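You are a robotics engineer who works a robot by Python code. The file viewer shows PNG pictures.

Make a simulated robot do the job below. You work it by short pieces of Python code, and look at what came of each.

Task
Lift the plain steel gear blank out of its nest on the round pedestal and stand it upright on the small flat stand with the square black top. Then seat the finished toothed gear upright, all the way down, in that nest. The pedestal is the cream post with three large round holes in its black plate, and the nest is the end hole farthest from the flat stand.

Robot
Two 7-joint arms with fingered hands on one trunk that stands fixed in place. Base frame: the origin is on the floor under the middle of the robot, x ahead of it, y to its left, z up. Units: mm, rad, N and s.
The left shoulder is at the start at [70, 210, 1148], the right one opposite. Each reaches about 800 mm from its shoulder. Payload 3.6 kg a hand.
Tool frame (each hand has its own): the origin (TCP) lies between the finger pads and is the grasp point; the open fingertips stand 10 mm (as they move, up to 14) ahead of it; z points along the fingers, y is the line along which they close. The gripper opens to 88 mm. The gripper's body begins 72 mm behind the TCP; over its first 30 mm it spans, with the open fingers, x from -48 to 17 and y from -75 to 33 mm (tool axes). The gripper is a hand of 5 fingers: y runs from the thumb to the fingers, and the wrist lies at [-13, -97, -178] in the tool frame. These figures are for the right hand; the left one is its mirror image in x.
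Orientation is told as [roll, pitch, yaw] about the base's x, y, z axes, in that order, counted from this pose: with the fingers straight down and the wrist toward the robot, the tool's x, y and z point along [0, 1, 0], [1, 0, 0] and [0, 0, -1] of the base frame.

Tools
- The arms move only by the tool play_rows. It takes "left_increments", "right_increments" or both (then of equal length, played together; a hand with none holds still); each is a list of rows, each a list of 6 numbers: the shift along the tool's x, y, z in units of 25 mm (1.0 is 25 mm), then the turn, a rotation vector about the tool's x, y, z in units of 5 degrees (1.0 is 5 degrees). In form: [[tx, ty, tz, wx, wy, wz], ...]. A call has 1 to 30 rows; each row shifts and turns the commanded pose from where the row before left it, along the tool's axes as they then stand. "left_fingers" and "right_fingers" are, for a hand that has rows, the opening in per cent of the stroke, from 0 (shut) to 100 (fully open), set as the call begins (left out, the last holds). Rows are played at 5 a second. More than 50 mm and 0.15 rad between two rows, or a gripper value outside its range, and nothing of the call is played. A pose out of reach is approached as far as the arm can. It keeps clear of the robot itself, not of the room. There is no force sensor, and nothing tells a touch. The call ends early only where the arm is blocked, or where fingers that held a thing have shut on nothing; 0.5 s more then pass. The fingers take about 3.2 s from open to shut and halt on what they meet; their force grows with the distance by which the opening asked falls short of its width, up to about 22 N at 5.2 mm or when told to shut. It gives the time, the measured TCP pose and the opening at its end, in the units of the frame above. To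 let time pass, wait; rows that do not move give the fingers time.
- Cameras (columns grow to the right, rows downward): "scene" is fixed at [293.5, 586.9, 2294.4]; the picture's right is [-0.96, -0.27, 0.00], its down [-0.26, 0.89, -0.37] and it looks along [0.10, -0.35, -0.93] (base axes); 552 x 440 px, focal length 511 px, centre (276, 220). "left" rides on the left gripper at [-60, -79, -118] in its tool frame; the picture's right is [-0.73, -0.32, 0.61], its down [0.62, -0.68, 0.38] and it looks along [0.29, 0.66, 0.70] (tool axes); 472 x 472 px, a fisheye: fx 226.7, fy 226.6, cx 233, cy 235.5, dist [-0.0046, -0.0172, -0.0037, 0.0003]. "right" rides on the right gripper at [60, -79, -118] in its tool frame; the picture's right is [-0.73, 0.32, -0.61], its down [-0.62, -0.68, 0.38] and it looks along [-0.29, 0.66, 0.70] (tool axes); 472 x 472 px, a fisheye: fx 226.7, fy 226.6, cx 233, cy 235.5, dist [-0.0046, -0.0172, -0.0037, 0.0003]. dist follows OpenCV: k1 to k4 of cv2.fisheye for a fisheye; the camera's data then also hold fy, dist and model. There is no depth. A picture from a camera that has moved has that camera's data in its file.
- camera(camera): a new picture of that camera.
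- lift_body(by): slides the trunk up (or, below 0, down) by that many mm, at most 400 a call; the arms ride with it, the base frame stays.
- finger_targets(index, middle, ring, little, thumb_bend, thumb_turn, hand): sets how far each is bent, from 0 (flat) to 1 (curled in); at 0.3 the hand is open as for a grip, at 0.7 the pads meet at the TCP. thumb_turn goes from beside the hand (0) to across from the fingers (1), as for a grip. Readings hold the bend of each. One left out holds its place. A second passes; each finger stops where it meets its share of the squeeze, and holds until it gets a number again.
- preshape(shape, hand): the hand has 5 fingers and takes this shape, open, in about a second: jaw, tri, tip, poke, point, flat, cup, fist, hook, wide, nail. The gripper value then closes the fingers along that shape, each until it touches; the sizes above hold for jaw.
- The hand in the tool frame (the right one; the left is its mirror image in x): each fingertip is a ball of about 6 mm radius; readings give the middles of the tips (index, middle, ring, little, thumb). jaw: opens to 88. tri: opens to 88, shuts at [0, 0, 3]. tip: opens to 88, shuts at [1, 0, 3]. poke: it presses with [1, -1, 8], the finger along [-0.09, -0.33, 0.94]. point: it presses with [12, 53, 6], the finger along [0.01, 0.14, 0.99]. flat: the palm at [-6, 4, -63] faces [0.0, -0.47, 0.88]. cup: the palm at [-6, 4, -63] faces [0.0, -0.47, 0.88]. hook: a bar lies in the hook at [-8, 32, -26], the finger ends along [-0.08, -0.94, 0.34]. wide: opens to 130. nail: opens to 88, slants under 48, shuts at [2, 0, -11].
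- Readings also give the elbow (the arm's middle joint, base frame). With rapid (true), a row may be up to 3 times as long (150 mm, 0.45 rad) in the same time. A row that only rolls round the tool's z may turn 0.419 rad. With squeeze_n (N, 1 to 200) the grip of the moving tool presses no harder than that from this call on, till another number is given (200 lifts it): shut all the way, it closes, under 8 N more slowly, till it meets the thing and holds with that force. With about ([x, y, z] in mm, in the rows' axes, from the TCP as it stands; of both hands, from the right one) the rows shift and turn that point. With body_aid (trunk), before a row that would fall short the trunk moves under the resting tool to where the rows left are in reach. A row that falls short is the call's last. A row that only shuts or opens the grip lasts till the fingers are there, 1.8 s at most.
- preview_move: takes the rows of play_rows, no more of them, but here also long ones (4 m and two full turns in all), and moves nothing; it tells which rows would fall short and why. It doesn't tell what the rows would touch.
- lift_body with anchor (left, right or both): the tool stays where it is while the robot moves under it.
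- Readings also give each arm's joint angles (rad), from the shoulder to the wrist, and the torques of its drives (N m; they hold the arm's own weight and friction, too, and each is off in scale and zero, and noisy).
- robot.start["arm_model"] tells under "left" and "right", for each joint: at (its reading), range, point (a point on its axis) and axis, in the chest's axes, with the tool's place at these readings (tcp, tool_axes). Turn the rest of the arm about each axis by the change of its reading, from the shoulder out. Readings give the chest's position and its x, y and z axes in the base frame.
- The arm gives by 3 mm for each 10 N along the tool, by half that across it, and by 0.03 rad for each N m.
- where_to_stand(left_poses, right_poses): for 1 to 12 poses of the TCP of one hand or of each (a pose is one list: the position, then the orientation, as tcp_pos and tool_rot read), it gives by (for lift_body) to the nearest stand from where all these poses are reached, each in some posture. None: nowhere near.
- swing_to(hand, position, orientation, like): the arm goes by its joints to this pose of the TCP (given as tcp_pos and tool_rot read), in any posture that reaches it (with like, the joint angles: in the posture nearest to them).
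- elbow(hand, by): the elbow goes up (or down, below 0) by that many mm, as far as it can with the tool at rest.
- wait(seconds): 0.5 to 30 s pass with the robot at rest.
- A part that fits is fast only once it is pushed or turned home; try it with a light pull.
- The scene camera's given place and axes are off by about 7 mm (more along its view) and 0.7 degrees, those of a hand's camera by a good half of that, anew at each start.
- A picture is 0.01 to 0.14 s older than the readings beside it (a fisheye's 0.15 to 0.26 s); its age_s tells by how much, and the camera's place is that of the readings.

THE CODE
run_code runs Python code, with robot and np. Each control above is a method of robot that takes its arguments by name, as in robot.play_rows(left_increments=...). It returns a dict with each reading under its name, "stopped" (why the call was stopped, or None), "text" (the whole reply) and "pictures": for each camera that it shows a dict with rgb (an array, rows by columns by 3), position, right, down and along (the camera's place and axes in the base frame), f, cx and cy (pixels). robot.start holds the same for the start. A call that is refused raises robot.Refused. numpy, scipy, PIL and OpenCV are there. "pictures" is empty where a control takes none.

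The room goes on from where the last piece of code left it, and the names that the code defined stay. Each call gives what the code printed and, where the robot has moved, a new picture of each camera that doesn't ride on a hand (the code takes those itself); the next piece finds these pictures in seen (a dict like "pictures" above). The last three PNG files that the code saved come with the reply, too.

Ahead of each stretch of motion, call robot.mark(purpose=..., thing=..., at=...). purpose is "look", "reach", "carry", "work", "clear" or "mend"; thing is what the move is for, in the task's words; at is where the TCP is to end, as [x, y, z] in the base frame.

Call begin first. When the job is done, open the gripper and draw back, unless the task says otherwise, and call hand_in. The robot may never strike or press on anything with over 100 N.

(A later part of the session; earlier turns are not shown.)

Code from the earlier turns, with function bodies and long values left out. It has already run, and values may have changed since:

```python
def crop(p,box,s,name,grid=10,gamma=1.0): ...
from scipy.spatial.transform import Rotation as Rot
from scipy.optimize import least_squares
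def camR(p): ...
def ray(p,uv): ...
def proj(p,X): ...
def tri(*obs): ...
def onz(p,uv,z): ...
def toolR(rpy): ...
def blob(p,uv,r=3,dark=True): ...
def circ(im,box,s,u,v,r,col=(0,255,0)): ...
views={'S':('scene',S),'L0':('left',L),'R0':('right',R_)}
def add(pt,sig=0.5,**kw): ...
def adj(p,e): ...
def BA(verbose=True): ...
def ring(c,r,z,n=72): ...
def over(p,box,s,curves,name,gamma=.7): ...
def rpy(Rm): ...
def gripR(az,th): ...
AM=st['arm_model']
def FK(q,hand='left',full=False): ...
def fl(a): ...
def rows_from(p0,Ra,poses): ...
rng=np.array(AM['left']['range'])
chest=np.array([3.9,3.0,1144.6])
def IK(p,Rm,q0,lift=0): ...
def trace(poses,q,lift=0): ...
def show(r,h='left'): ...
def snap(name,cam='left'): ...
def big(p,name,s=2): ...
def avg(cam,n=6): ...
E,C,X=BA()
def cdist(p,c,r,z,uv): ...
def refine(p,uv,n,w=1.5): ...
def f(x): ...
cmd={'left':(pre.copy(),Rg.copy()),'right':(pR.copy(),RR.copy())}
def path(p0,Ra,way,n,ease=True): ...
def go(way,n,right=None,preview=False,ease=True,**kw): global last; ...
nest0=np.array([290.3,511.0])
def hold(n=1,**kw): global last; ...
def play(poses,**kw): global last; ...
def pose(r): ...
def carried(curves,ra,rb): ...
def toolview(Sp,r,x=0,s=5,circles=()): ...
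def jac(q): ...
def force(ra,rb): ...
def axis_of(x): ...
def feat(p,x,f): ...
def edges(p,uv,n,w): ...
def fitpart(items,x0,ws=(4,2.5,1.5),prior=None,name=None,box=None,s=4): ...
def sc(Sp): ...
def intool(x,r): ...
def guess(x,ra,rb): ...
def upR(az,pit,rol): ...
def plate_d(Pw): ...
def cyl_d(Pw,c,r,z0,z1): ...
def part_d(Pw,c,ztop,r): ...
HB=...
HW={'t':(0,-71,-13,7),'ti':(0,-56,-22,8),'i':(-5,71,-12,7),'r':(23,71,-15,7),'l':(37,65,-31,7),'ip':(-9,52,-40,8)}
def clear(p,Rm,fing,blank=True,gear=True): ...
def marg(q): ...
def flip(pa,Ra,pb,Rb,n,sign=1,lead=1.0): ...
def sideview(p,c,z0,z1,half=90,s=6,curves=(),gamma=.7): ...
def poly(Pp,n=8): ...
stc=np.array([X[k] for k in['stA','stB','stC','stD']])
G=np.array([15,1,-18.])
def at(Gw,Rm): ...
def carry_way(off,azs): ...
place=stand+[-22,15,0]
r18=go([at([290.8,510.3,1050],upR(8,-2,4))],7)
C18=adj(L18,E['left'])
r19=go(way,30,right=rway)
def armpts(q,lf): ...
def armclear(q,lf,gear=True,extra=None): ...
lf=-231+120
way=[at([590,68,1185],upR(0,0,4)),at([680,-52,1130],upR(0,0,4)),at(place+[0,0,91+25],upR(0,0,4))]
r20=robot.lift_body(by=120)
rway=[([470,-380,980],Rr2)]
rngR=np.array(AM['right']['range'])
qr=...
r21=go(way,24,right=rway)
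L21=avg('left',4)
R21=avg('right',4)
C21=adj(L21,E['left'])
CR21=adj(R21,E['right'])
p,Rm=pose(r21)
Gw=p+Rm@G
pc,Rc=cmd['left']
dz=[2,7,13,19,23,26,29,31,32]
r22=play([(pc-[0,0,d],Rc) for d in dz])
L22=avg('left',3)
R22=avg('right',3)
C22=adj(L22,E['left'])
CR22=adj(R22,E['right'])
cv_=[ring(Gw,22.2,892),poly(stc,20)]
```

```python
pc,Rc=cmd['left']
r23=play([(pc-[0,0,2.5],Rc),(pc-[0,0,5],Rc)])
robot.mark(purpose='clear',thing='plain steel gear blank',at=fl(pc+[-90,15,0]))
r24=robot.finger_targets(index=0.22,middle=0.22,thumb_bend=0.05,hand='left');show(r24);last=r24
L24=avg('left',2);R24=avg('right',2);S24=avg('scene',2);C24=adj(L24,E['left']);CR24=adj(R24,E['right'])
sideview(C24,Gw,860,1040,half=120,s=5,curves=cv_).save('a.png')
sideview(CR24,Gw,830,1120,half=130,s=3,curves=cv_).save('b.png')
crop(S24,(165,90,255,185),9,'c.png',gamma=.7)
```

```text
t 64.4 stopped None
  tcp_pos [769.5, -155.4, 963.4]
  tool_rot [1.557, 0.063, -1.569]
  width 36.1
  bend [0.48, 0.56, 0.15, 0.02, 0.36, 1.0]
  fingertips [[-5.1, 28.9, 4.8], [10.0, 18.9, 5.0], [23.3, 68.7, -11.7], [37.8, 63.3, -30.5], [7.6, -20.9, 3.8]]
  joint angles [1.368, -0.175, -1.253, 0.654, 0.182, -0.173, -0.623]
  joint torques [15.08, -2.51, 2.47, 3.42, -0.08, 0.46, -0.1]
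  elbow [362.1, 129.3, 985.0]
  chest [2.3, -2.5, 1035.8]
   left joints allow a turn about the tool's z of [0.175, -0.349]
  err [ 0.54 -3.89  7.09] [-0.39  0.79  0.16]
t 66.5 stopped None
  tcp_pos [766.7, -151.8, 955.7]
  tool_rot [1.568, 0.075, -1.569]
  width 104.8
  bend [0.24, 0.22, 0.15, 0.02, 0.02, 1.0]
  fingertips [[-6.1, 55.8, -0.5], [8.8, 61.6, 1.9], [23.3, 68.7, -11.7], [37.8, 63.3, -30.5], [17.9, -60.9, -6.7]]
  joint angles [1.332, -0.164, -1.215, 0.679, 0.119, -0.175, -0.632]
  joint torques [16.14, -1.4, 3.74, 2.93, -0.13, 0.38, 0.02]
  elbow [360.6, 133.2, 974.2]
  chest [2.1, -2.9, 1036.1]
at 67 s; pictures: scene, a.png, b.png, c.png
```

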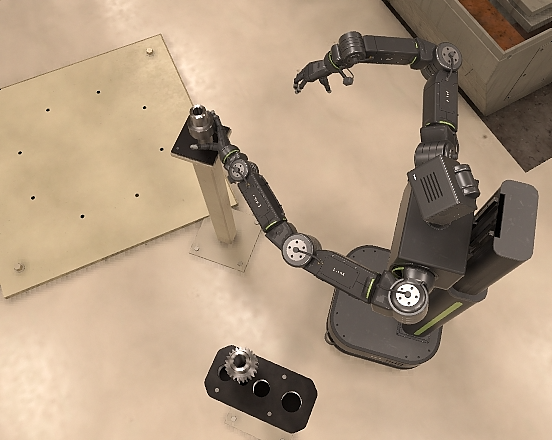

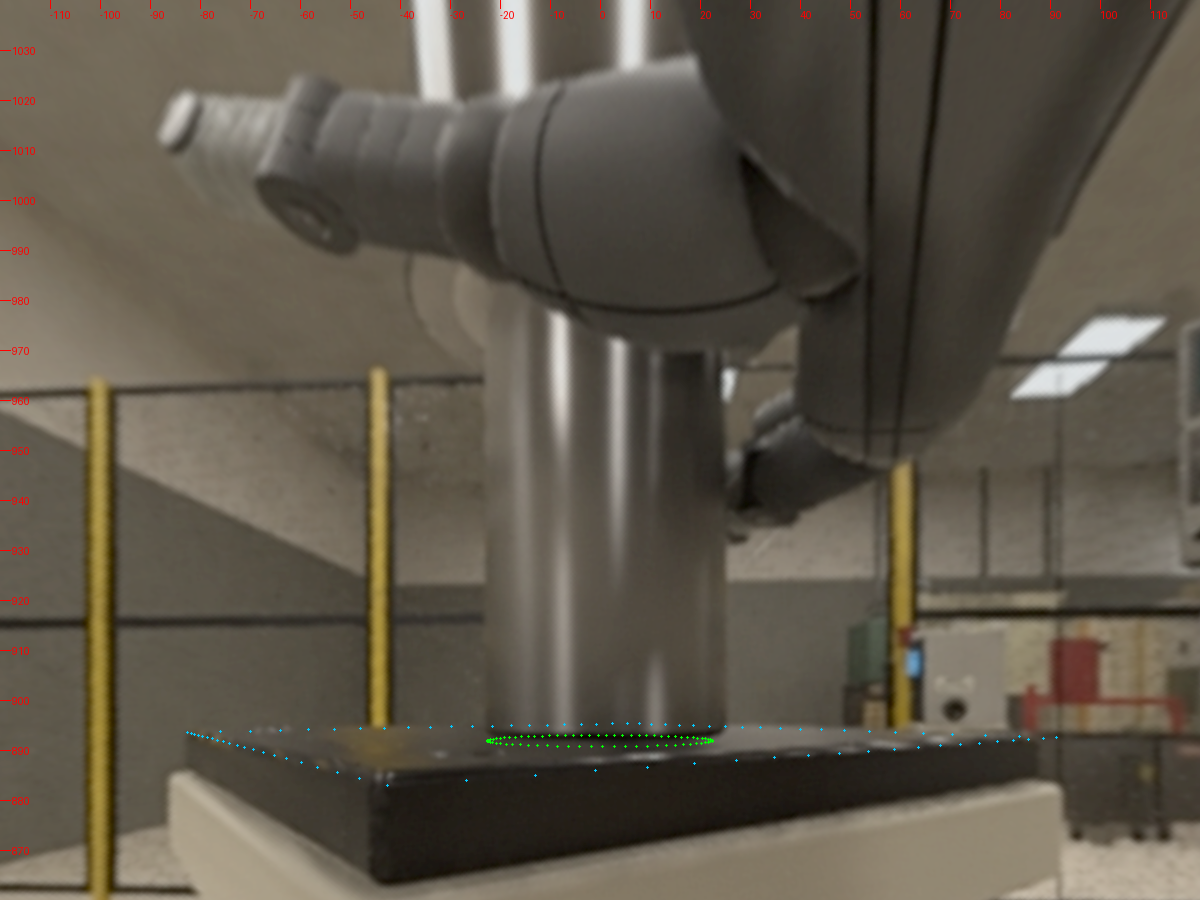

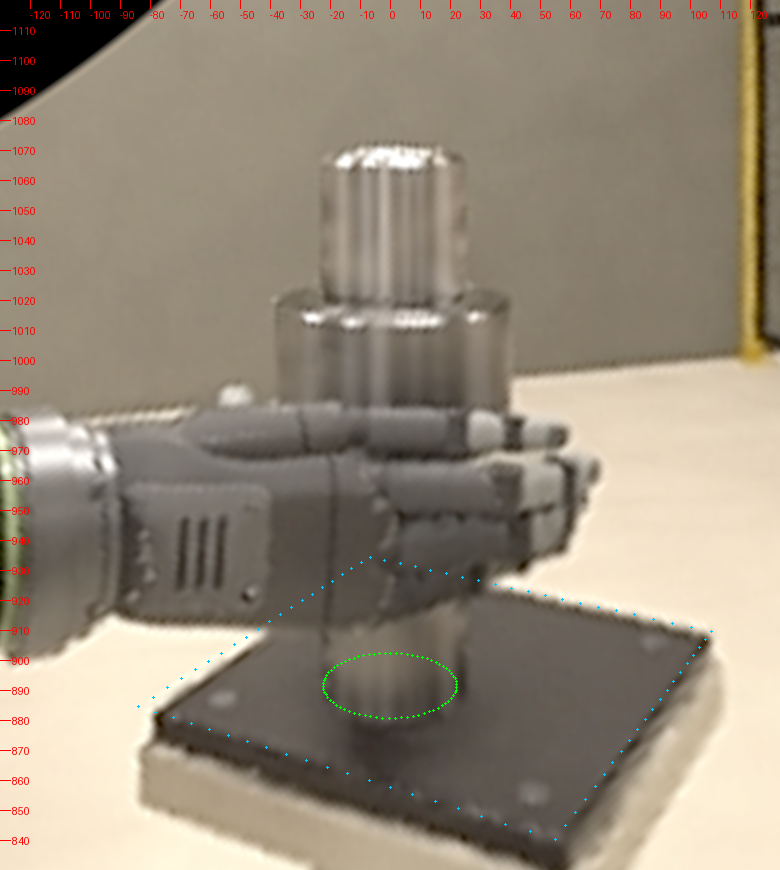

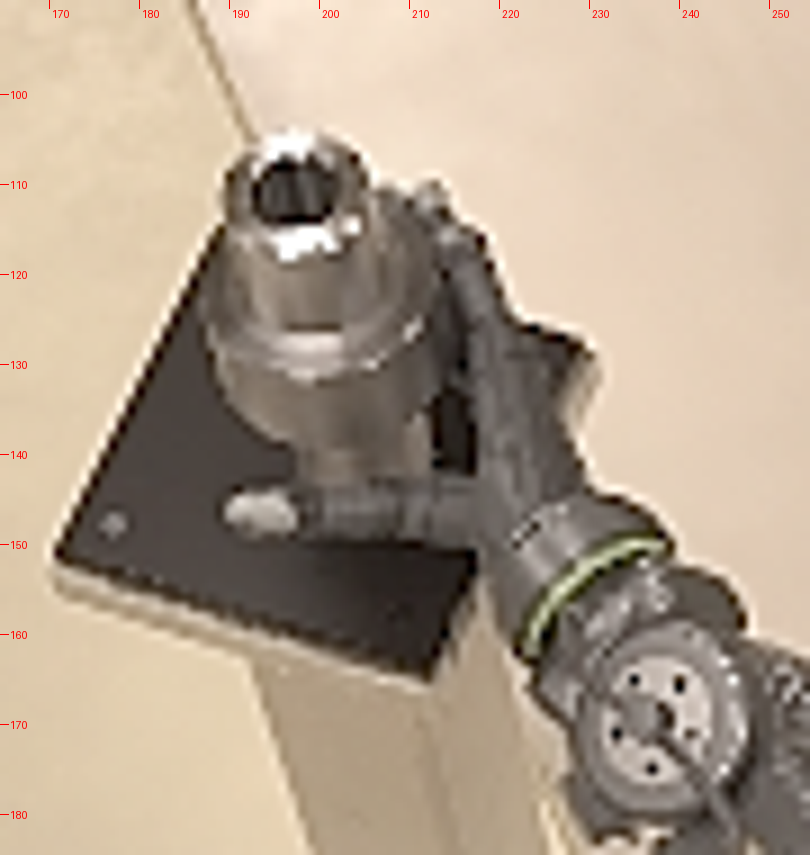

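```python
R24=avg('right',4);CR24=adj(R24,E['right']);p,Rm=pose(r24)
cw=p+Rm@np.array([-64,-87,-127.]);print(cw,p)
sideview(CR24,cw,850,1010,half=90,s=6,curves=[ring(cw,18,cw[2]-19),[C24['position']]]).save('a.png')
gear=X['gtop'][:2].copy()
sideview(C18,gear,915,1085,half=100,s=5,curves=[ring(gear,41.5,1019),ring(gear,22.2,933)]).save('b.png')
hg=14;Rq=upR(hg,10,3);hv=np.array([np.cos(np.radians(hg)),np.sin(np.radians(hg)),0])
pq=np.r_[gear,0]-Rq@np.array([5,1,-14.]);pq[2]=997
ppre=pq-hv*70+[0,0,135]
lf=-111
p0,R0_=cmd['left']
wayR=[(p0+[-45,6,3],R0_),(p0+[-92,25,35],R0_),([640,-20,1110],upR(0,1,4)),([585,90,1175],upR(0,2,4)),([515,190,1185],upR(0,3,4)),([410,320,1180],upR(5,6,4)),([368,410,1155],upR(11,9,3)),(ppre,Rq)]
q=np.array(r24['left_joint angles']);blank=np.array([754,-158.5])
psR=path(p0,R0_,wayR,30)
for p,Rm in psR[1::2]:
    q,e=IK(p,Rm,q,lf);H={**HB,**HW};A=np.array(list(H.values()),float);Pw=A[:,:3]@Rm.T+p
    print(p.round(),round(e,1),round(marg(q),2),clear(p,Rm,HW,False),'blank %.0f'%(part_d(Pw,blank,1068,38.5)-A[:,3]).min(),armclear(q,lf))
for dz in [40,80,117]: print(clear(ppre-[0,0,dz],Rq,HW,False),armclear(q,lf-dz))
q,e=IK(pq,Rq,q,lf-117);print(pq,q,e,clear(pq,Rq,HW,False),armclear(q,lf-117))
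go(wayR,30,preview=True)
```

```text
[639.36 -60.5  898.75] [ 766.7 -151.8  955.7]
[ 752. -150.  957.] 0.0 0.32 plate:wrist 429 gear:wrist 447 cam-plate 473 blank 20 ARM plate 222 post 245 gear 223 stand 102 elb [372. 157. 990.]
[ 705. -141.  966.] 0.0 0.48 plate:wrist 414 gear:wrist 427 cam-plate 452 blank 39 ARM plate 177 post 200 gear 175 stand 146 elb [376. 206. 983.]
[ 668. -114. 1009.] 0.0 0.62 plate:wrist 392 gear:wrist 394 cam-plate 420 blank 56 ARM plate 138 post 165 gear 132 stand 206 elb [375. 249. 994.]
[ 655.  -72. 1060.] 0.0 0.72 plate:wrist 366 gear:wrist 351 cam-plate 382 blank 73 ARM plate 112 post 141 gear 92 stand 263 elb [ 370.  289. 1018.]
[ 641.  -23. 1107.] 0.0 0.7 plate:wrist 343 gear:wrist 307 cam-plate 346 blank 115 ARM plate 88 post 131 gear 60 stand 324 elb [ 356.  331. 1046.]
[ 619.   27. 1146.] 0.0 0.65 plate:cam 313 gear:wrist 268 cam-plate 313 blank 171 ARM plate 83 post 135 gear 40 stand 387 elb [ 331.  375. 1071.]
[ 590.   81. 1173.] 0.0 0.55 plate:cam 283 gear:wrist 230 cam-plate 283 blank 234 ARM plate 87 post 145 gear 43 stand 450 elb [ 294.  419. 1085.]
[ 556.  135. 1181.] 0.0 0.43 plate:cam 252 gear:cam 186 cam-plate 252 blank 296 ARM plate 82 post 148 gear 68 stand 506 elb [ 248.  460. 1083.]
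[ 516.  189. 1185.] 0.0 0.34 plate:cam 223 gear:cam 142 cam-plate 223 blank 360 ARM plate 85 post 164 gear 98 stand 564 elb [ 191.  493. 1073.]
[ 473.  240. 1184.] 0.0 0.27 plate:cam 201 gear:cam 117 cam-plate 201 blank 422 ARM plate 114 post 197 gear 134 stand 621 elb [ 127.  514. 1060.]
[ 431.  290. 1182.] 0.0 0.23 plate:cam 187 gear:t 112 cam-plate 187 blank 481 ARM plate 147 post 231 gear 160 stand 655 elb [  62.  519. 1046.]
[ 396.  343. 1177.] 0.0 0.26 plate:cam 176 gear:t 86 cam-plate 176 blank 538 ARM plate 162 post 246 gear 178 stand 655 elb [  20.  515. 1017.]
[ 369.  399. 1159.] 0.0 0.31 plate:cam 161 gear:t 76 cam-plate 161 blank 589 ARM plate 174 post 258 gear 194 stand 655 elb [-15. 504. 991.]
[ 369.  441. 1140.] 0.0 0.38 plate:cam 144 gear:ti 73 cam-plate 144 blank 617 ARM plate 172 post 255 gear 192 stand 655 elb [-28. 498. 980.]
[ 371.  456. 1132.] 0.0 0.41 plate:cam 137 gear:i 72 cam-plate 137 blank 625 ARM plate 169 post 252 gear 190 stand 655 elb [-30. 497. 977.]
plate:cam 97 gear:i 55 cam-plate 97 ARM plate 140 post 223 gear 174 stand 648 elb [-30. 497. 937.]
plate:cam 58 gear:ti 47 cam-plate 58 ARM plate 111 post 193 gear 163 stand 643 elb [-30. 497. 897.]
plate:cam 22 gear:ti 47 cam-plate 22 ARM plate 85 post 167 gear 159 stand 641 elb [-30. 497. 860.]
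[438.57 472.7  997.  ] [ 2.17  1.91 -1.55  1.96  2.08 -0.85 -1.88] 0.0011888986439366521 plate:cam 1 gear:tm -2 cam-plate 1 ARM plate 37 post 118 gear 96 stand 641 elb [ 10. 511. 876.]
max step 35.41146361092004 0.04040499398880085
every row is in reach
at 67 s; pictures: scene, a.png, b.png
```

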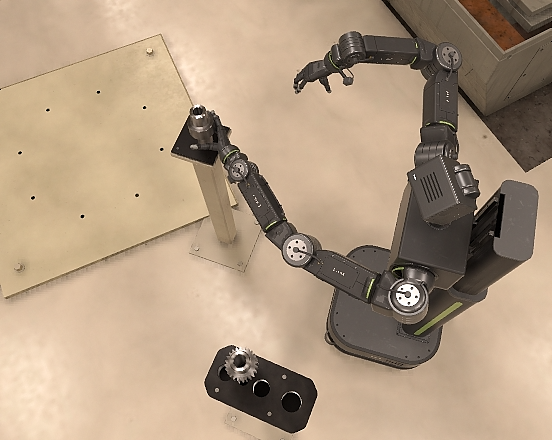

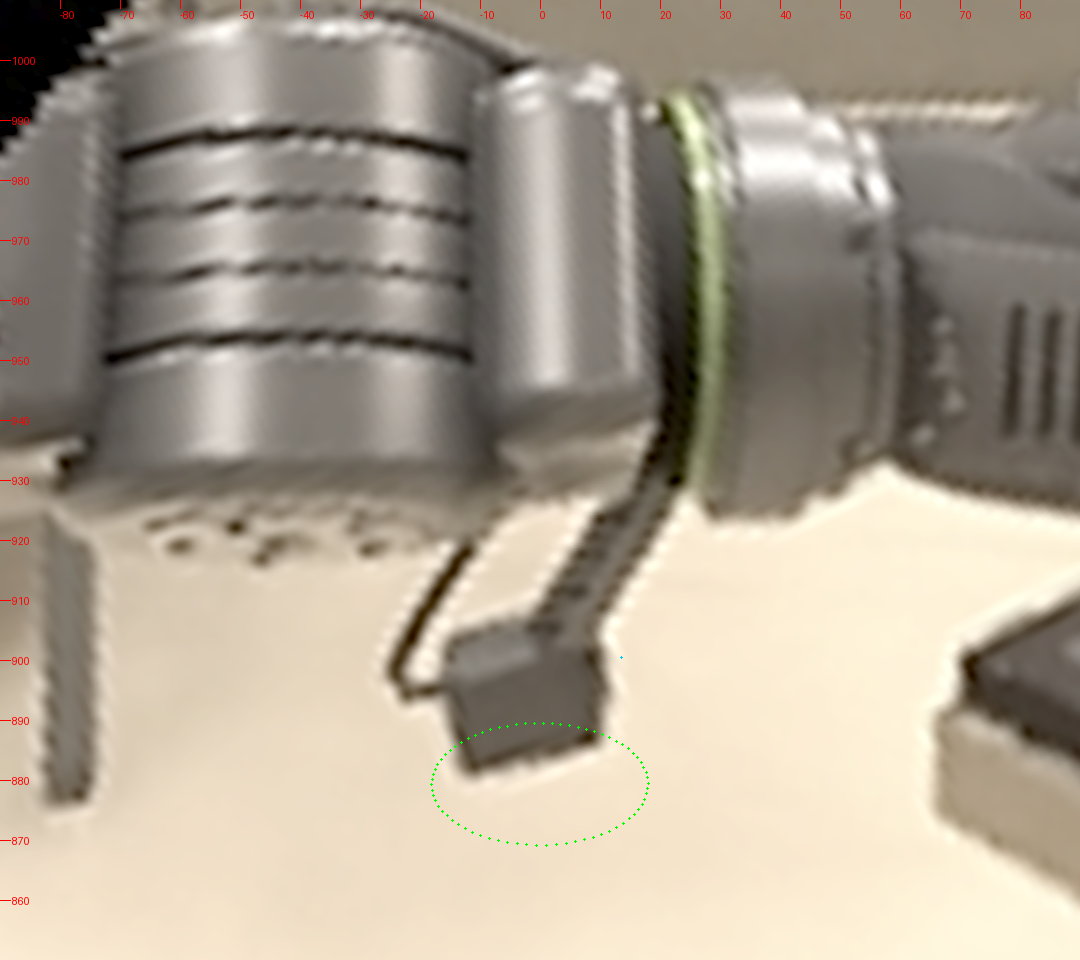

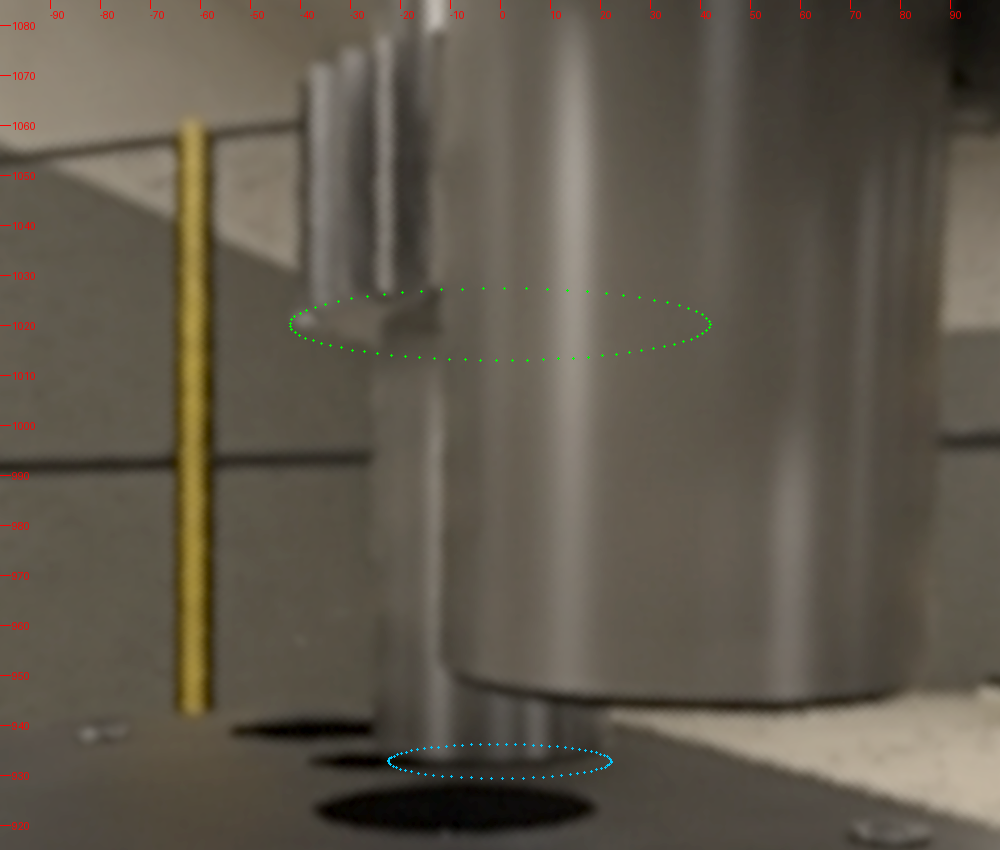

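```python
HB['cam']=(-64,-87,-127,21)
r=go([(p0+[-45,7,3],R0_),(p0+[-85,22,25],R0_)],5)
robot.mark(purpose='reach',thing='finished toothed gear',at=fl(pq))
ppre=pq-hv*68+[0,0,28]
wayR2=[([645,-25,1112],upR(0,1,4)),([585,90,1178],upR(0,2,4)),([512,190,1185],upR(0,3,4)),([410,315,1165],upR(5,6,4)),([366,410,1110],upR(11,9,3)),(ppre,Rq)]
q=np.array(r['left_joint angles'])
for p,Rm in path(*cmd['left'],wayR2,28)[1::2]:
    q,e=IK(p,Rm,q,lf);print(p.round(),round(e,1),round(marg(q),2),clear(p,Rm,HW,False),armclear(q,lf))
go(wayR2,28,preview=True)
```

```text
t 68.8 stopped None
  tcp_pos [682.0, -131.4, 979.3]
  tool_rot [1.568, 0.075, -1.569]
  width 106.2
  bend [0.23, 0.22, 0.15, 0.02, 0.02, 1.0]
  fingertips [[-6.1, 57.3, -1.3], [8.8, 61.6, 1.9], [23.3, 68.7, -11.7], [37.8, 63.3, -30.5], [17.9, -60.9, -6.7]]
  joint angles [1.319, 0.14, -1.328, 1.388, 0.026, -0.585, -0.401]
  joint torques [15.84, -1.58, 6.46, 1.45, -0.46, 0.28, -0.03]
  elbow [372.1, 227.2, 967.4]
  chest [1.9, -2.8, 1036.0]
   left joints allow a turn about the tool's z of [1.745, -0.698]
  err [-1.96 -1.89 -2.01] [0.3  0.16 0.11]
[ 682. -121.  997.] 0.0 0.57 plate:wrist 397 gear:wrist 402 cam-plate 428 ARM plate 147 post 175 gear 143 stand 187 elb [375. 236. 983.]
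[ 672.  -91. 1041.] 0.0 0.67 plate:wrist 379 gear:wrist 372 cam-plate 401 ARM plate 127 post 156 gear 114 stand 231 elb [ 374.  265. 1006.]
[ 655.  -48. 1091.] 0.0 0.72 plate:wrist 357 gear:wrist 330 cam-plate 366 ARM plate 103 post 139 gear 79 stand 294 elb [ 365.  306. 1034.]
[ 634.    0. 1132.] 0.0 0.7 plate:wrist 337 gear:wrist 290 cam-plate 332 ARM plate 86 post 135 gear 49 stand 356 elb [ 346.  350. 1061.]
[ 605.   56. 1167.] 0.0 0.61 plate:cam 305 gear:wrist 250 cam-plate 300 ARM plate 89 post 144 gear 41 stand 424 elb [ 313.  398. 1084.]
[ 571.  112. 1180.] 0.0 0.48 plate:cam 271 gear:wrist 205 cam-plate 266 ARM plate 86 post 146 gear 57 stand 483 elb [ 269.  443. 1086.]
[ 530.  167. 1185.] 0.0 0.37 plate:cam 239 gear:cam 163 cam-plate 234 ARM plate 81 post 156 gear 85 stand 543 elb [ 213.  482. 1078.]
[ 486.  221. 1183.] 0.0 0.28 plate:cam 213 gear:cam 129 cam-plate 208 ARM plate 104 post 186 gear 125 stand 602 elb [ 148.  509. 1064.]
[ 440.  273. 1175.] 0.0 0.21 plate:cam 189 gear:cam 119 cam-plate 184 ARM plate 140 post 223 gear 154 stand 655 elb [  74.  519. 1049.]
[ 404.  326. 1162.] 0.0 0.2 plate:cam 168 gear:t 80 cam-plate 163 ARM plate 155 post 239 gear 166 stand 655 elb [  20.  515. 1018.]
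[ 373.  383. 1133.] 0.0 0.22 plate:cam 139 gear:t 57 cam-plate 134 ARM plate 160 post 245 gear 181 stand 655 elb [-22. 499. 976.]
[ 366.  426. 1090.] 0.0 0.26 plate:cam 98 gear:t 53 cam-plate 93 ARM plate 143 post 226 gear 173 stand 655 elb [-46. 482. 947.]
[ 370.  450. 1043.] 0.0 0.28 plate:cam 54 gear:ti 46 cam-plate 49 ARM plate 113 post 194 gear 161 stand 655 elb [-63. 468. 931.]
[ 373.  456. 1025.] 0.0 0.29 plate:cam 36 gear:ti 45 cam-plate 31 ARM plate 99 post 178 gear 157 stand 655 elb [-69. 465. 929.]
max step 36.01449805274042 0.03804705694148783
every row is in reach
at 69 s; pictures: scene
```

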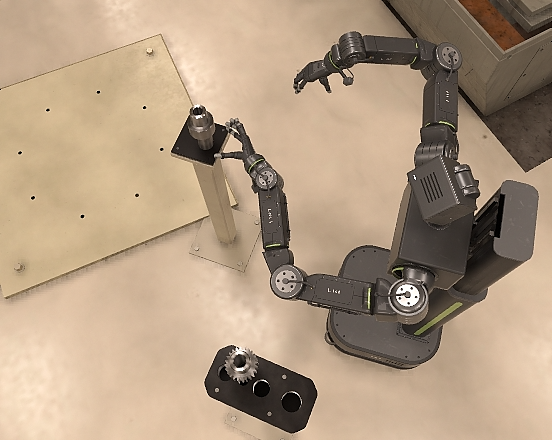

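```python
def mn_trace(q,poses,lf,w=np.ones(7)):
    q=np.array(q,float);out=[]
    a,B=FK(q);off=poses[0][0]-a
    for p,Rm in poses[1:]:
        for it in range(4):
            a,B=FK(q);e=np.r_[(p-off-a)/1000,Rot.from_matrix(Rm@B.T).as_rotvec()];J=jac(q).T*w
            q=np.clip(q+w*(J.T@np.linalg.solve(J@J.T+1e-6*np.eye(6),e)),rng[:,0],rng[:,1])
        out.append(q.copy())
    return out
def swivel(q):
    pts=FK(q,full=True)[2];u=pts[5]-pts[1];u/=np.linalg.norm(u);e=pts[3]-pts[1];e-=u*(e@u);up=np.array([0,0,1.])-u*u[2];up/=np.linalg.norm(up)
    return np.degrees(np.arctan2(e@up,e@np.cross(up,u)))
for nm,rr_ in [('r18',r18),('r19',r19),('r21',r21),('r24',r24),('now',last)]: print(nm,round(swivel(rr_['left_joint angles'])))
qq=mn_trace(r20['left_joint angles'],[pose(r20)]+path(*pose(r20),way,60),lf);print('outbound pred',qq[-1],swivel(qq[-1]),'actual',r21['left_joint angles'])
w0=[at([315,425,1078],upR(5,-1.5,4)),at([395,320,1083],upR(0,-1,4)),pose(r19)]
qq=mn_trace(r18['left_joint angles'],[pose(r18)]+path(*pose(r18),w0,60),lf);print('first leg pred',qq[-1],swivel(qq[-1]),'actual',r19['left_joint angles'])
qq=mn_trace(last['left_joint angles'],[cmd['left']]+path(*cmd['left'],wayR2,84),lf)
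for q in qq[5::6]: print(q,round(swivel(q)),armclear(q,lf))
```

```text
r18 -49
r19 -10
r21 -16
r24 -25
now -18
outbound pred [ 1.46 -0.15 -1.37  0.71  0.23 -0.21 -0.52] -13.768705294886393 actual [1.447, -0.15, -1.328, 0.695, 0.286, -0.213, -0.628]
first leg pred [ 1.9   1.25 -1.35  2.2   1.15 -0.54 -0.87] -10.573743664006898 actual [1.943, 1.269, -1.396, 2.215, 1.143, -0.518, -0.869]
[ 1.4   0.22 -1.33  1.49  0.16 -0.62 -0.43] -15 ARM plate 135 post 163 gear 127 stand 210 elb [375. 252. 991.]
[ 1.52  0.35 -1.33  1.62  0.34 -0.67 -0.48] -11 ARM plate 114 post 146 gear 93 stand 265 elb [ 370.  289. 1026.]
[ 1.62  0.48 -1.33  1.73  0.5  -0.69 -0.52] -8 ARM plate 95 post 140 gear 63 stand 320 elb [ 357.  328. 1055.]
[ 1.71  0.63 -1.32  1.84  0.68 -0.7  -0.59] -7 ARM plate 92 post 145 gear 44 stand 379 elb [ 333.  369. 1079.]
[ 1.79  0.8  -1.31  1.94  0.87 -0.69 -0.67] -7 ARM plate 97 post 154 gear 42 stand 439 elb [ 299.  411. 1094.]
[ 1.84  0.98 -1.29  2.05  1.04 -0.67 -0.76] -9 ARM plate 94 post 157 gear 68 stand 491 elb [ 257.  451. 1094.]
[ 1.88  1.18 -1.27  2.15  1.24 -0.65 -0.9 ] -12 ARM plate 92 post 169 gear 93 stand 545 elb [ 205.  485. 1086.]
[ 1.91  1.39 -1.24  2.23  1.49 -0.64 -1.08] -17 ARM plate 111 post 192 gear 125 stand 599 elb [ 147.  508. 1071.]
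[ 1.93  1.6  -1.2   2.29  1.72 -0.67 -1.25] -22 ARM plate 133 post 217 gear 150 stand 650 elb [  86.  519. 1051.]
[ 1.97  1.79 -1.2   2.32  1.93 -0.73 -1.44] -28 ARM plate 155 post 239 gear 164 stand 655 elb [  30.  517. 1029.]
[ 2.01  1.98 -1.24  2.3   2.1  -0.8  -1.63] -32 ARM plate 170 post 254 gear 177 stand 655 elb [ -18.  504. 1002.]
[ 2.05  2.13 -1.34  2.27  2.17 -0.84 -1.81] -32 ARM plate 164 post 248 gear 182 stand 655 elb [-53. 487. 977.]
[ 2.07  2.22 -1.5   2.24  2.19 -0.82 -1.99] -29 ARM plate 135 post 215 gear 169 stand 655 elb [-71. 473. 958.]
[ 2.1   2.27 -1.65  2.22  2.18 -0.78 -2.12] -26 ARM plate 102 post 179 gear 160 stand 655 elb [-79. 465. 944.]
at 69 s; pictures: none, as the robot has not moved
```

```python
r25=go(wayR2,28,left_fingers=97)
L25=avg('left');S25=avg('scene');C25=adj(L25,E['left']);views['L25']=('left',L25);print(C25['position'])
sideview(C25,gear,890,1085,half=110,s=5,curves=[ring(gear,41.5,1018),ring(gear,22.2,933),ring(X['mid'],21,933)]).save('a.png')
over(sc(S25),(195,320,335,440),8,[ring(gear,41.5,1060),ring(gear,13.8,1107.5),ring(nest0,24.3,933)],'b.png')
big(L25,'c.png')
```

```text
t 74.9 stopped None
  tcp_pos [367.7, 454.7, 1027.9]
  tool_rot [1.393, 0.062, -1.333]
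  width 126.1
  bend [0.15, 0.17, 0.14, 0.02, 0.0, 1.0]
  fingertips [[-5.3, 68.2, -9.8], [9.2, 69.3, -9.7], [23.2, 69.4, -11.9], [38.5, 62.8, -29.3], [-0.2, -69.3, -11.3]]
  joint angles [2.089, 2.267, -1.632, 2.225, 2.171, -0.782, -2.103]
  joint torques [-1.83, -5.56, 5.29, 0.16, 0.25, 0.64, 0.01]
  elbow [-81.1, 463.3, 945.0]
  chest [1.0, -0.0, 1035.4]
   left joints allow a turn about the tool's z of [1.92, -1.571]
  err [-4.89 -1.55  2.9 ] [0.54 0.31 0.16]
[228.57 505.45 991.41]
at 75 s; pictures: scene, a.png, b.png, c.png
```

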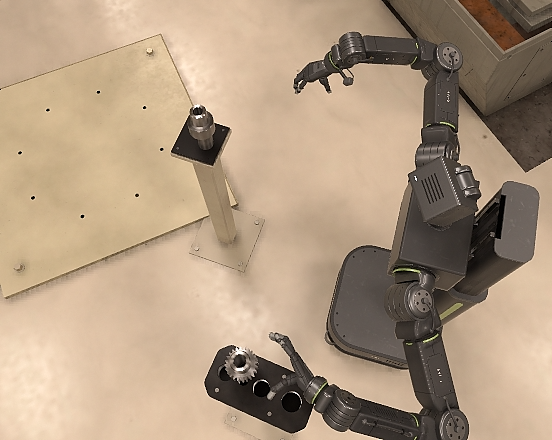

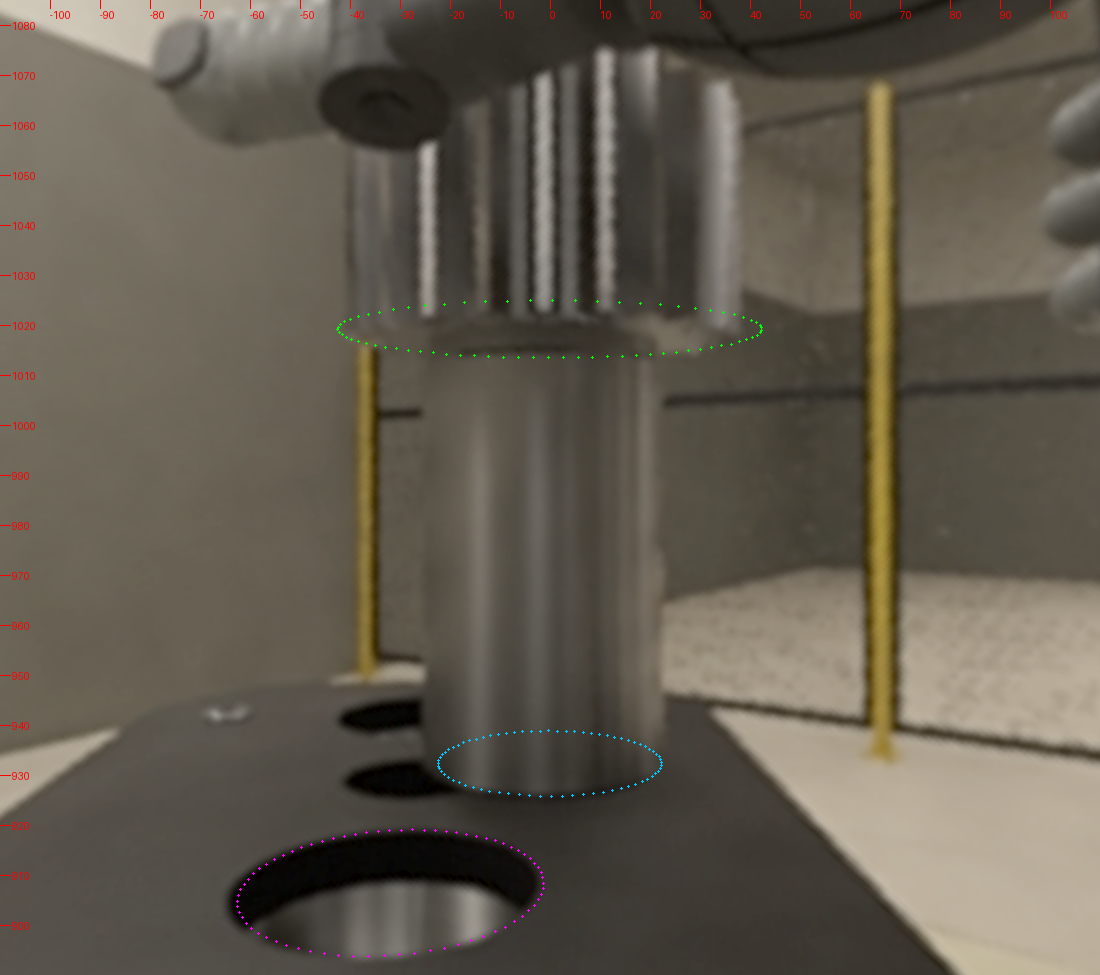

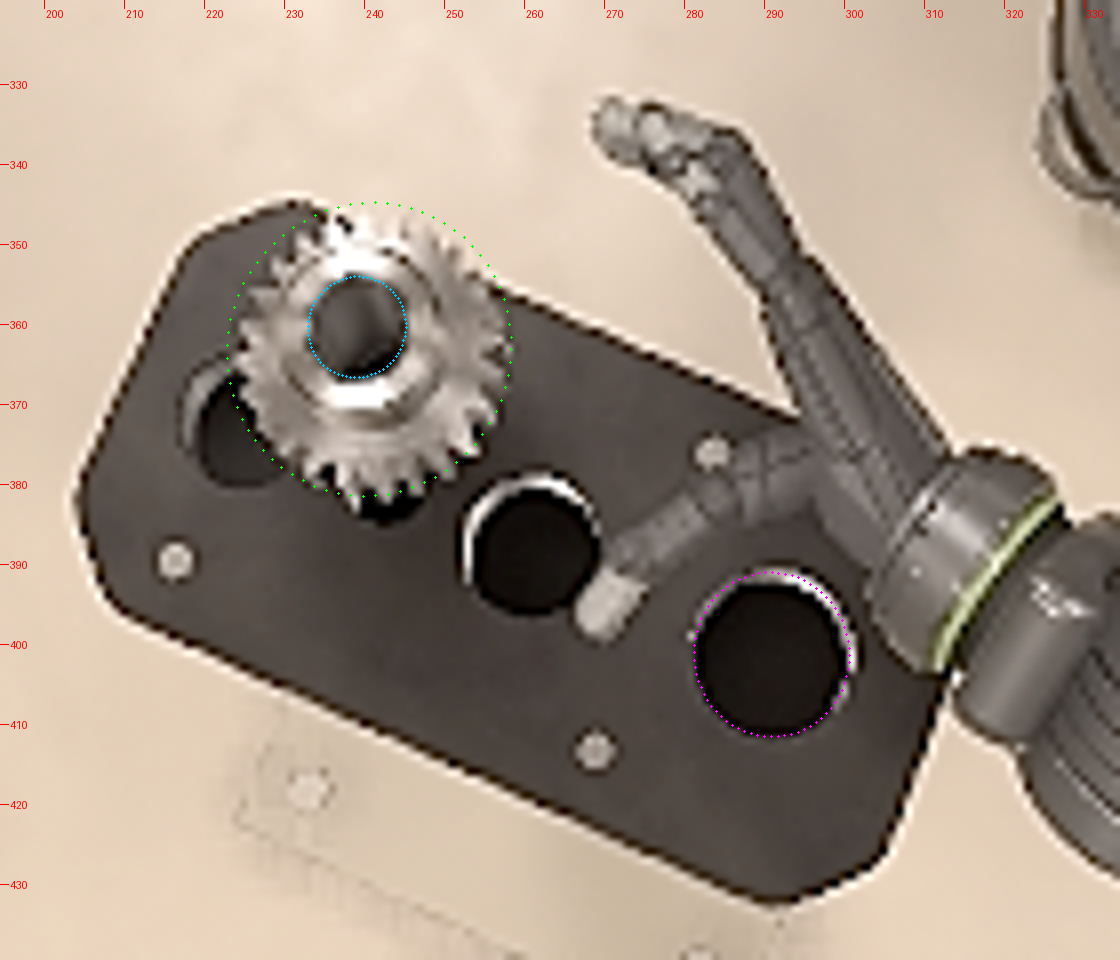

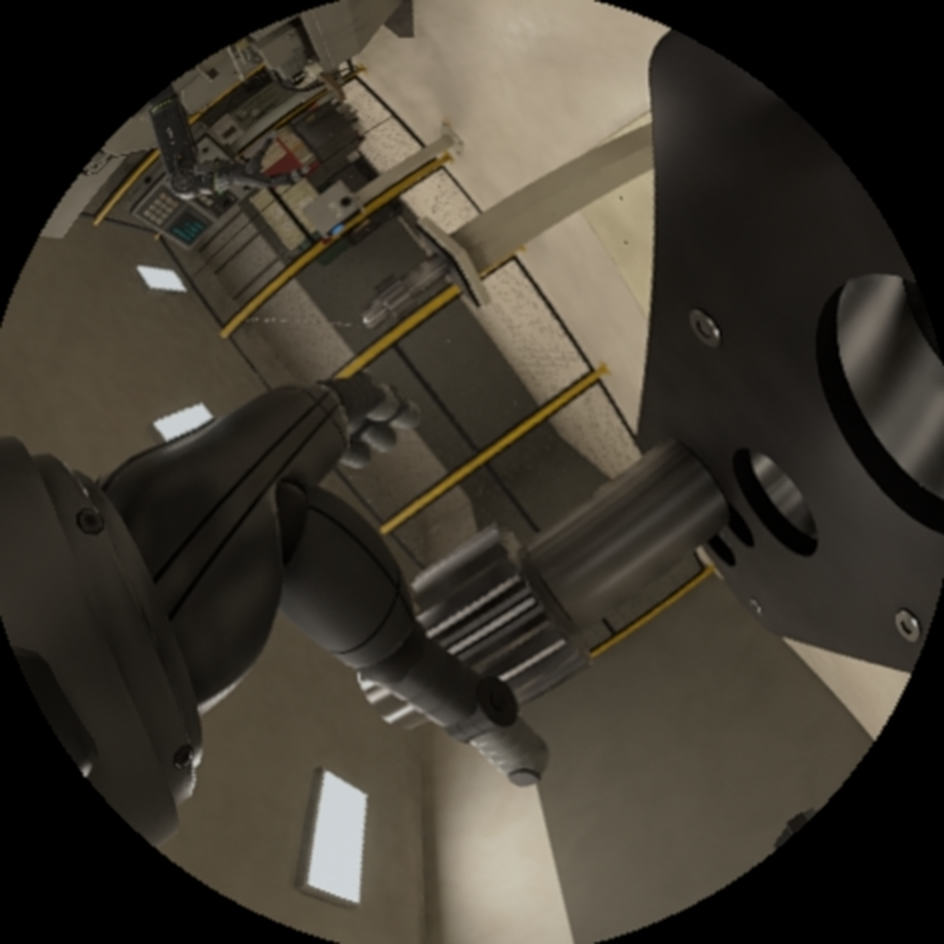

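```python
p,Rm=pose(r25);cmd['left']=(p+[0,.5,-.8],Rm)
gf=gear+np.array([0.26,1.38]);Rq=upR(hg,9,3.3)
pq=np.r_[gf,0]-Rq@np.array([0,-.5,-13.]);pq[2]=996.5;print(pq,clear(pq,Rq,HW,False))
q=mn_trace(r25['left_joint angles'],[cmd['left']]+path(*cmd['left'],[(pq,Rq)],10),lf)[-1];print(q,armclear(q,lf))
r26=go([(pq-hv*35+[0,0,3],Rq),(pq,Rq)],11);print(force(r25,r26))
L26=avg('left',4);S26=avg('scene',4);C26=adj(L26,E['left']);views['L26']=('left',L26);print(C26['position'])
p,Rm=pose(r26);print('gear in tool',(np.r_[gf,p[2]]-p)@Rm)
sideview(C26,gf,900,1085,half=110,s=5,curves=[ring(gf,39.5,1016.3),ring(gf,23.4,933)]).save('a.png')
toolview(S26,r26,x=40,s=7,circles=[(-3,-19.3,39.5)]).save('b.png')
```

```text
[439.16 472.35 996.5 ] plate:cam 4 gear:tm -1 cam-plate -1
[ 2.15  2.08 -1.88  2.05  2.18 -0.62 -2.24] ARM plate 53 post 123 gear 94 stand 655 elb [-28. 493. 959.]
t 77.8 stopped None
  tcp_pos [439.8, 471.4, 997.0]
  tool_rot [1.413, 0.053, -1.334]
  width 126.1
  bend [0.15, 0.17, 0.14, 0.02, 0.0, 1.0]
  fingertips [[-5.3, 68.2, -9.8], [9.2, 69.3, -9.7], [23.2, 69.4, -11.9], [38.5, 62.8, -29.3], [-0.2, -69.3, -11.3]]
  joint angles [2.154, 2.082, -1.881, 2.054, 2.173, -0.623, -2.238]
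  joint torques [0.72, -6.92, 6.23, 1.1, 0.26, 0.55, 0.03]
  elbow [-29.9, 490.6, 956.9]
  chest [1.3, 0.1, 1035.4]
   left joints allow a turn about the tool's z of [1.92, -1.571]
  err [ 0.64 -0.95  0.5 ] [-0.22 -0.03  0.09]
(array([-0.29, -1.85,  2.36]), array([ 1.69, -0.55,  0.13, -0.06, -0.3 , -0.21,  0.06]))
[300.74 522.83 956.95]
gear in tool [ -2.16  -1.48 -13.06]
at 78 s; pictures: scene, a.png, b.png
```

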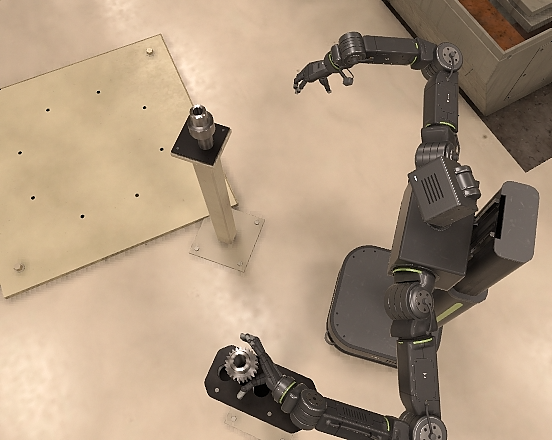

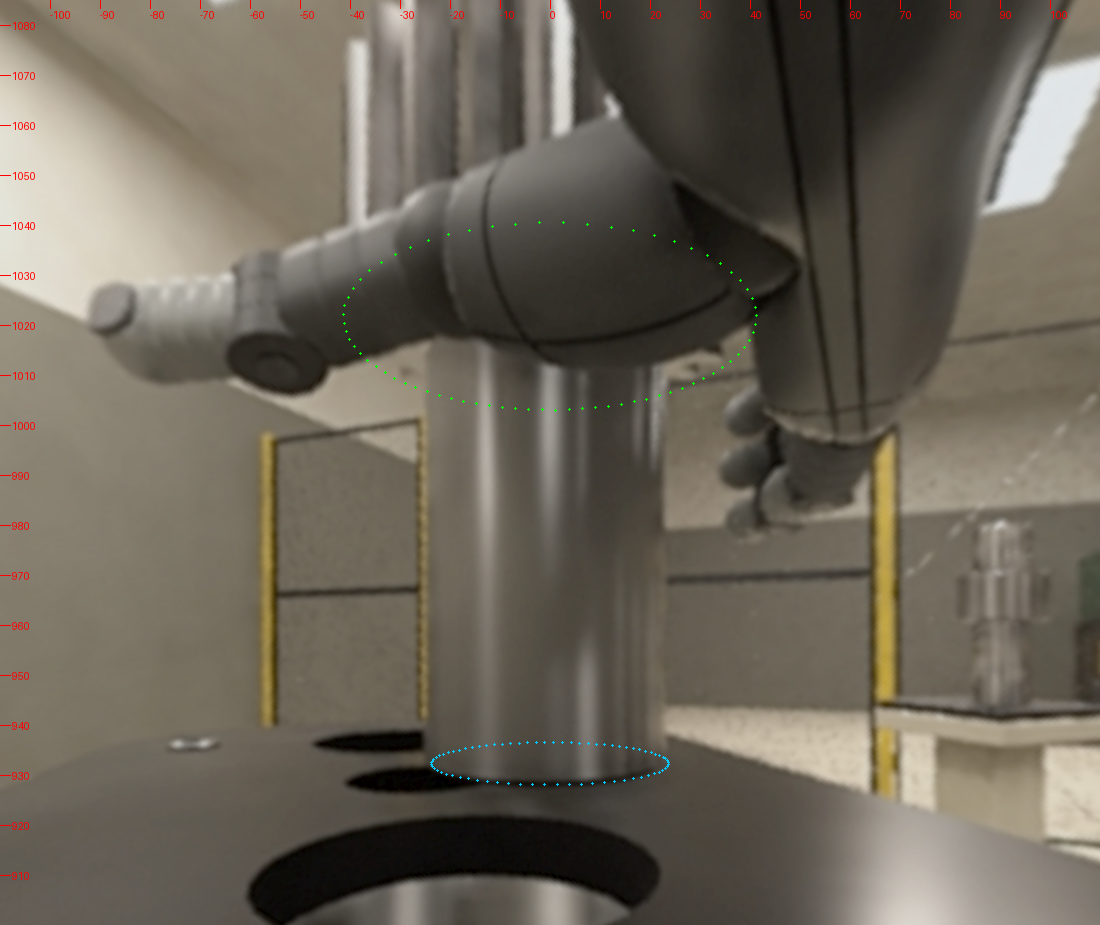

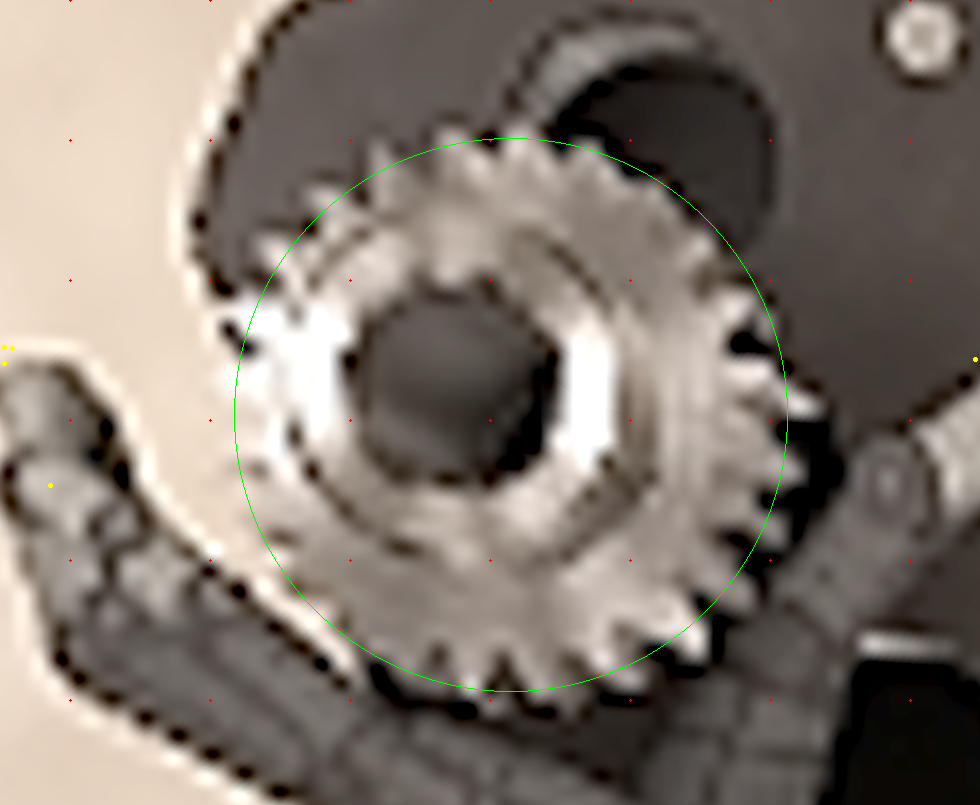

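```python
r27=robot.finger_targets(index=0.48,middle=0.52,thumb_bend=0.25,hand='left');show(r27);print(force(r26,r27))
L27=avg('left',2);S27=avg('scene',2);C27=adj(L27,E['left'])
sideview(C27,gf,900,1085,half=110,s=5,curves=[ring(gf,39.5,1016.3),ring(gf,23.4,933)]).save('a.png')
toolview(S27,r27,x=40,s=7,circles=[(-3,-19.3,39.5)]).save('b.png')
```

```text
t 79.2 stopped None
  tcp_pos [441.5, 470.7, 996.3]
  tool_rot [1.413, 0.049, -1.333]
  width 70.1
  bend [0.46, 0.44, 0.14, 0.02, 0.13, 1.0]
  fingertips [[-4.5, 32.3, 3.5], [9.5, 33.5, 2.3], [23.2, 69.4, -11.9], [38.5, 62.8, -29.3], [21.1, -48.1, -3.0]]
  joint angles [2.157, 2.084, -1.885, 2.054, 2.175, -0.621, -2.241]
  joint torques [2.11, -7.08, 6.68, 1.22, 0.46, 0.74, -0.11]
  elbow [-29.9, 492.3, 958.4]
  chest [1.4, 0.5, 1035.4]
(array([-0.1 , -0.36,  1.83]), array([ 0.72,  0.18, -0.3 , -0.16,  0.07, -0.03, -0.09]))
at 79 s; pictures: scene, a.png, b.png
```

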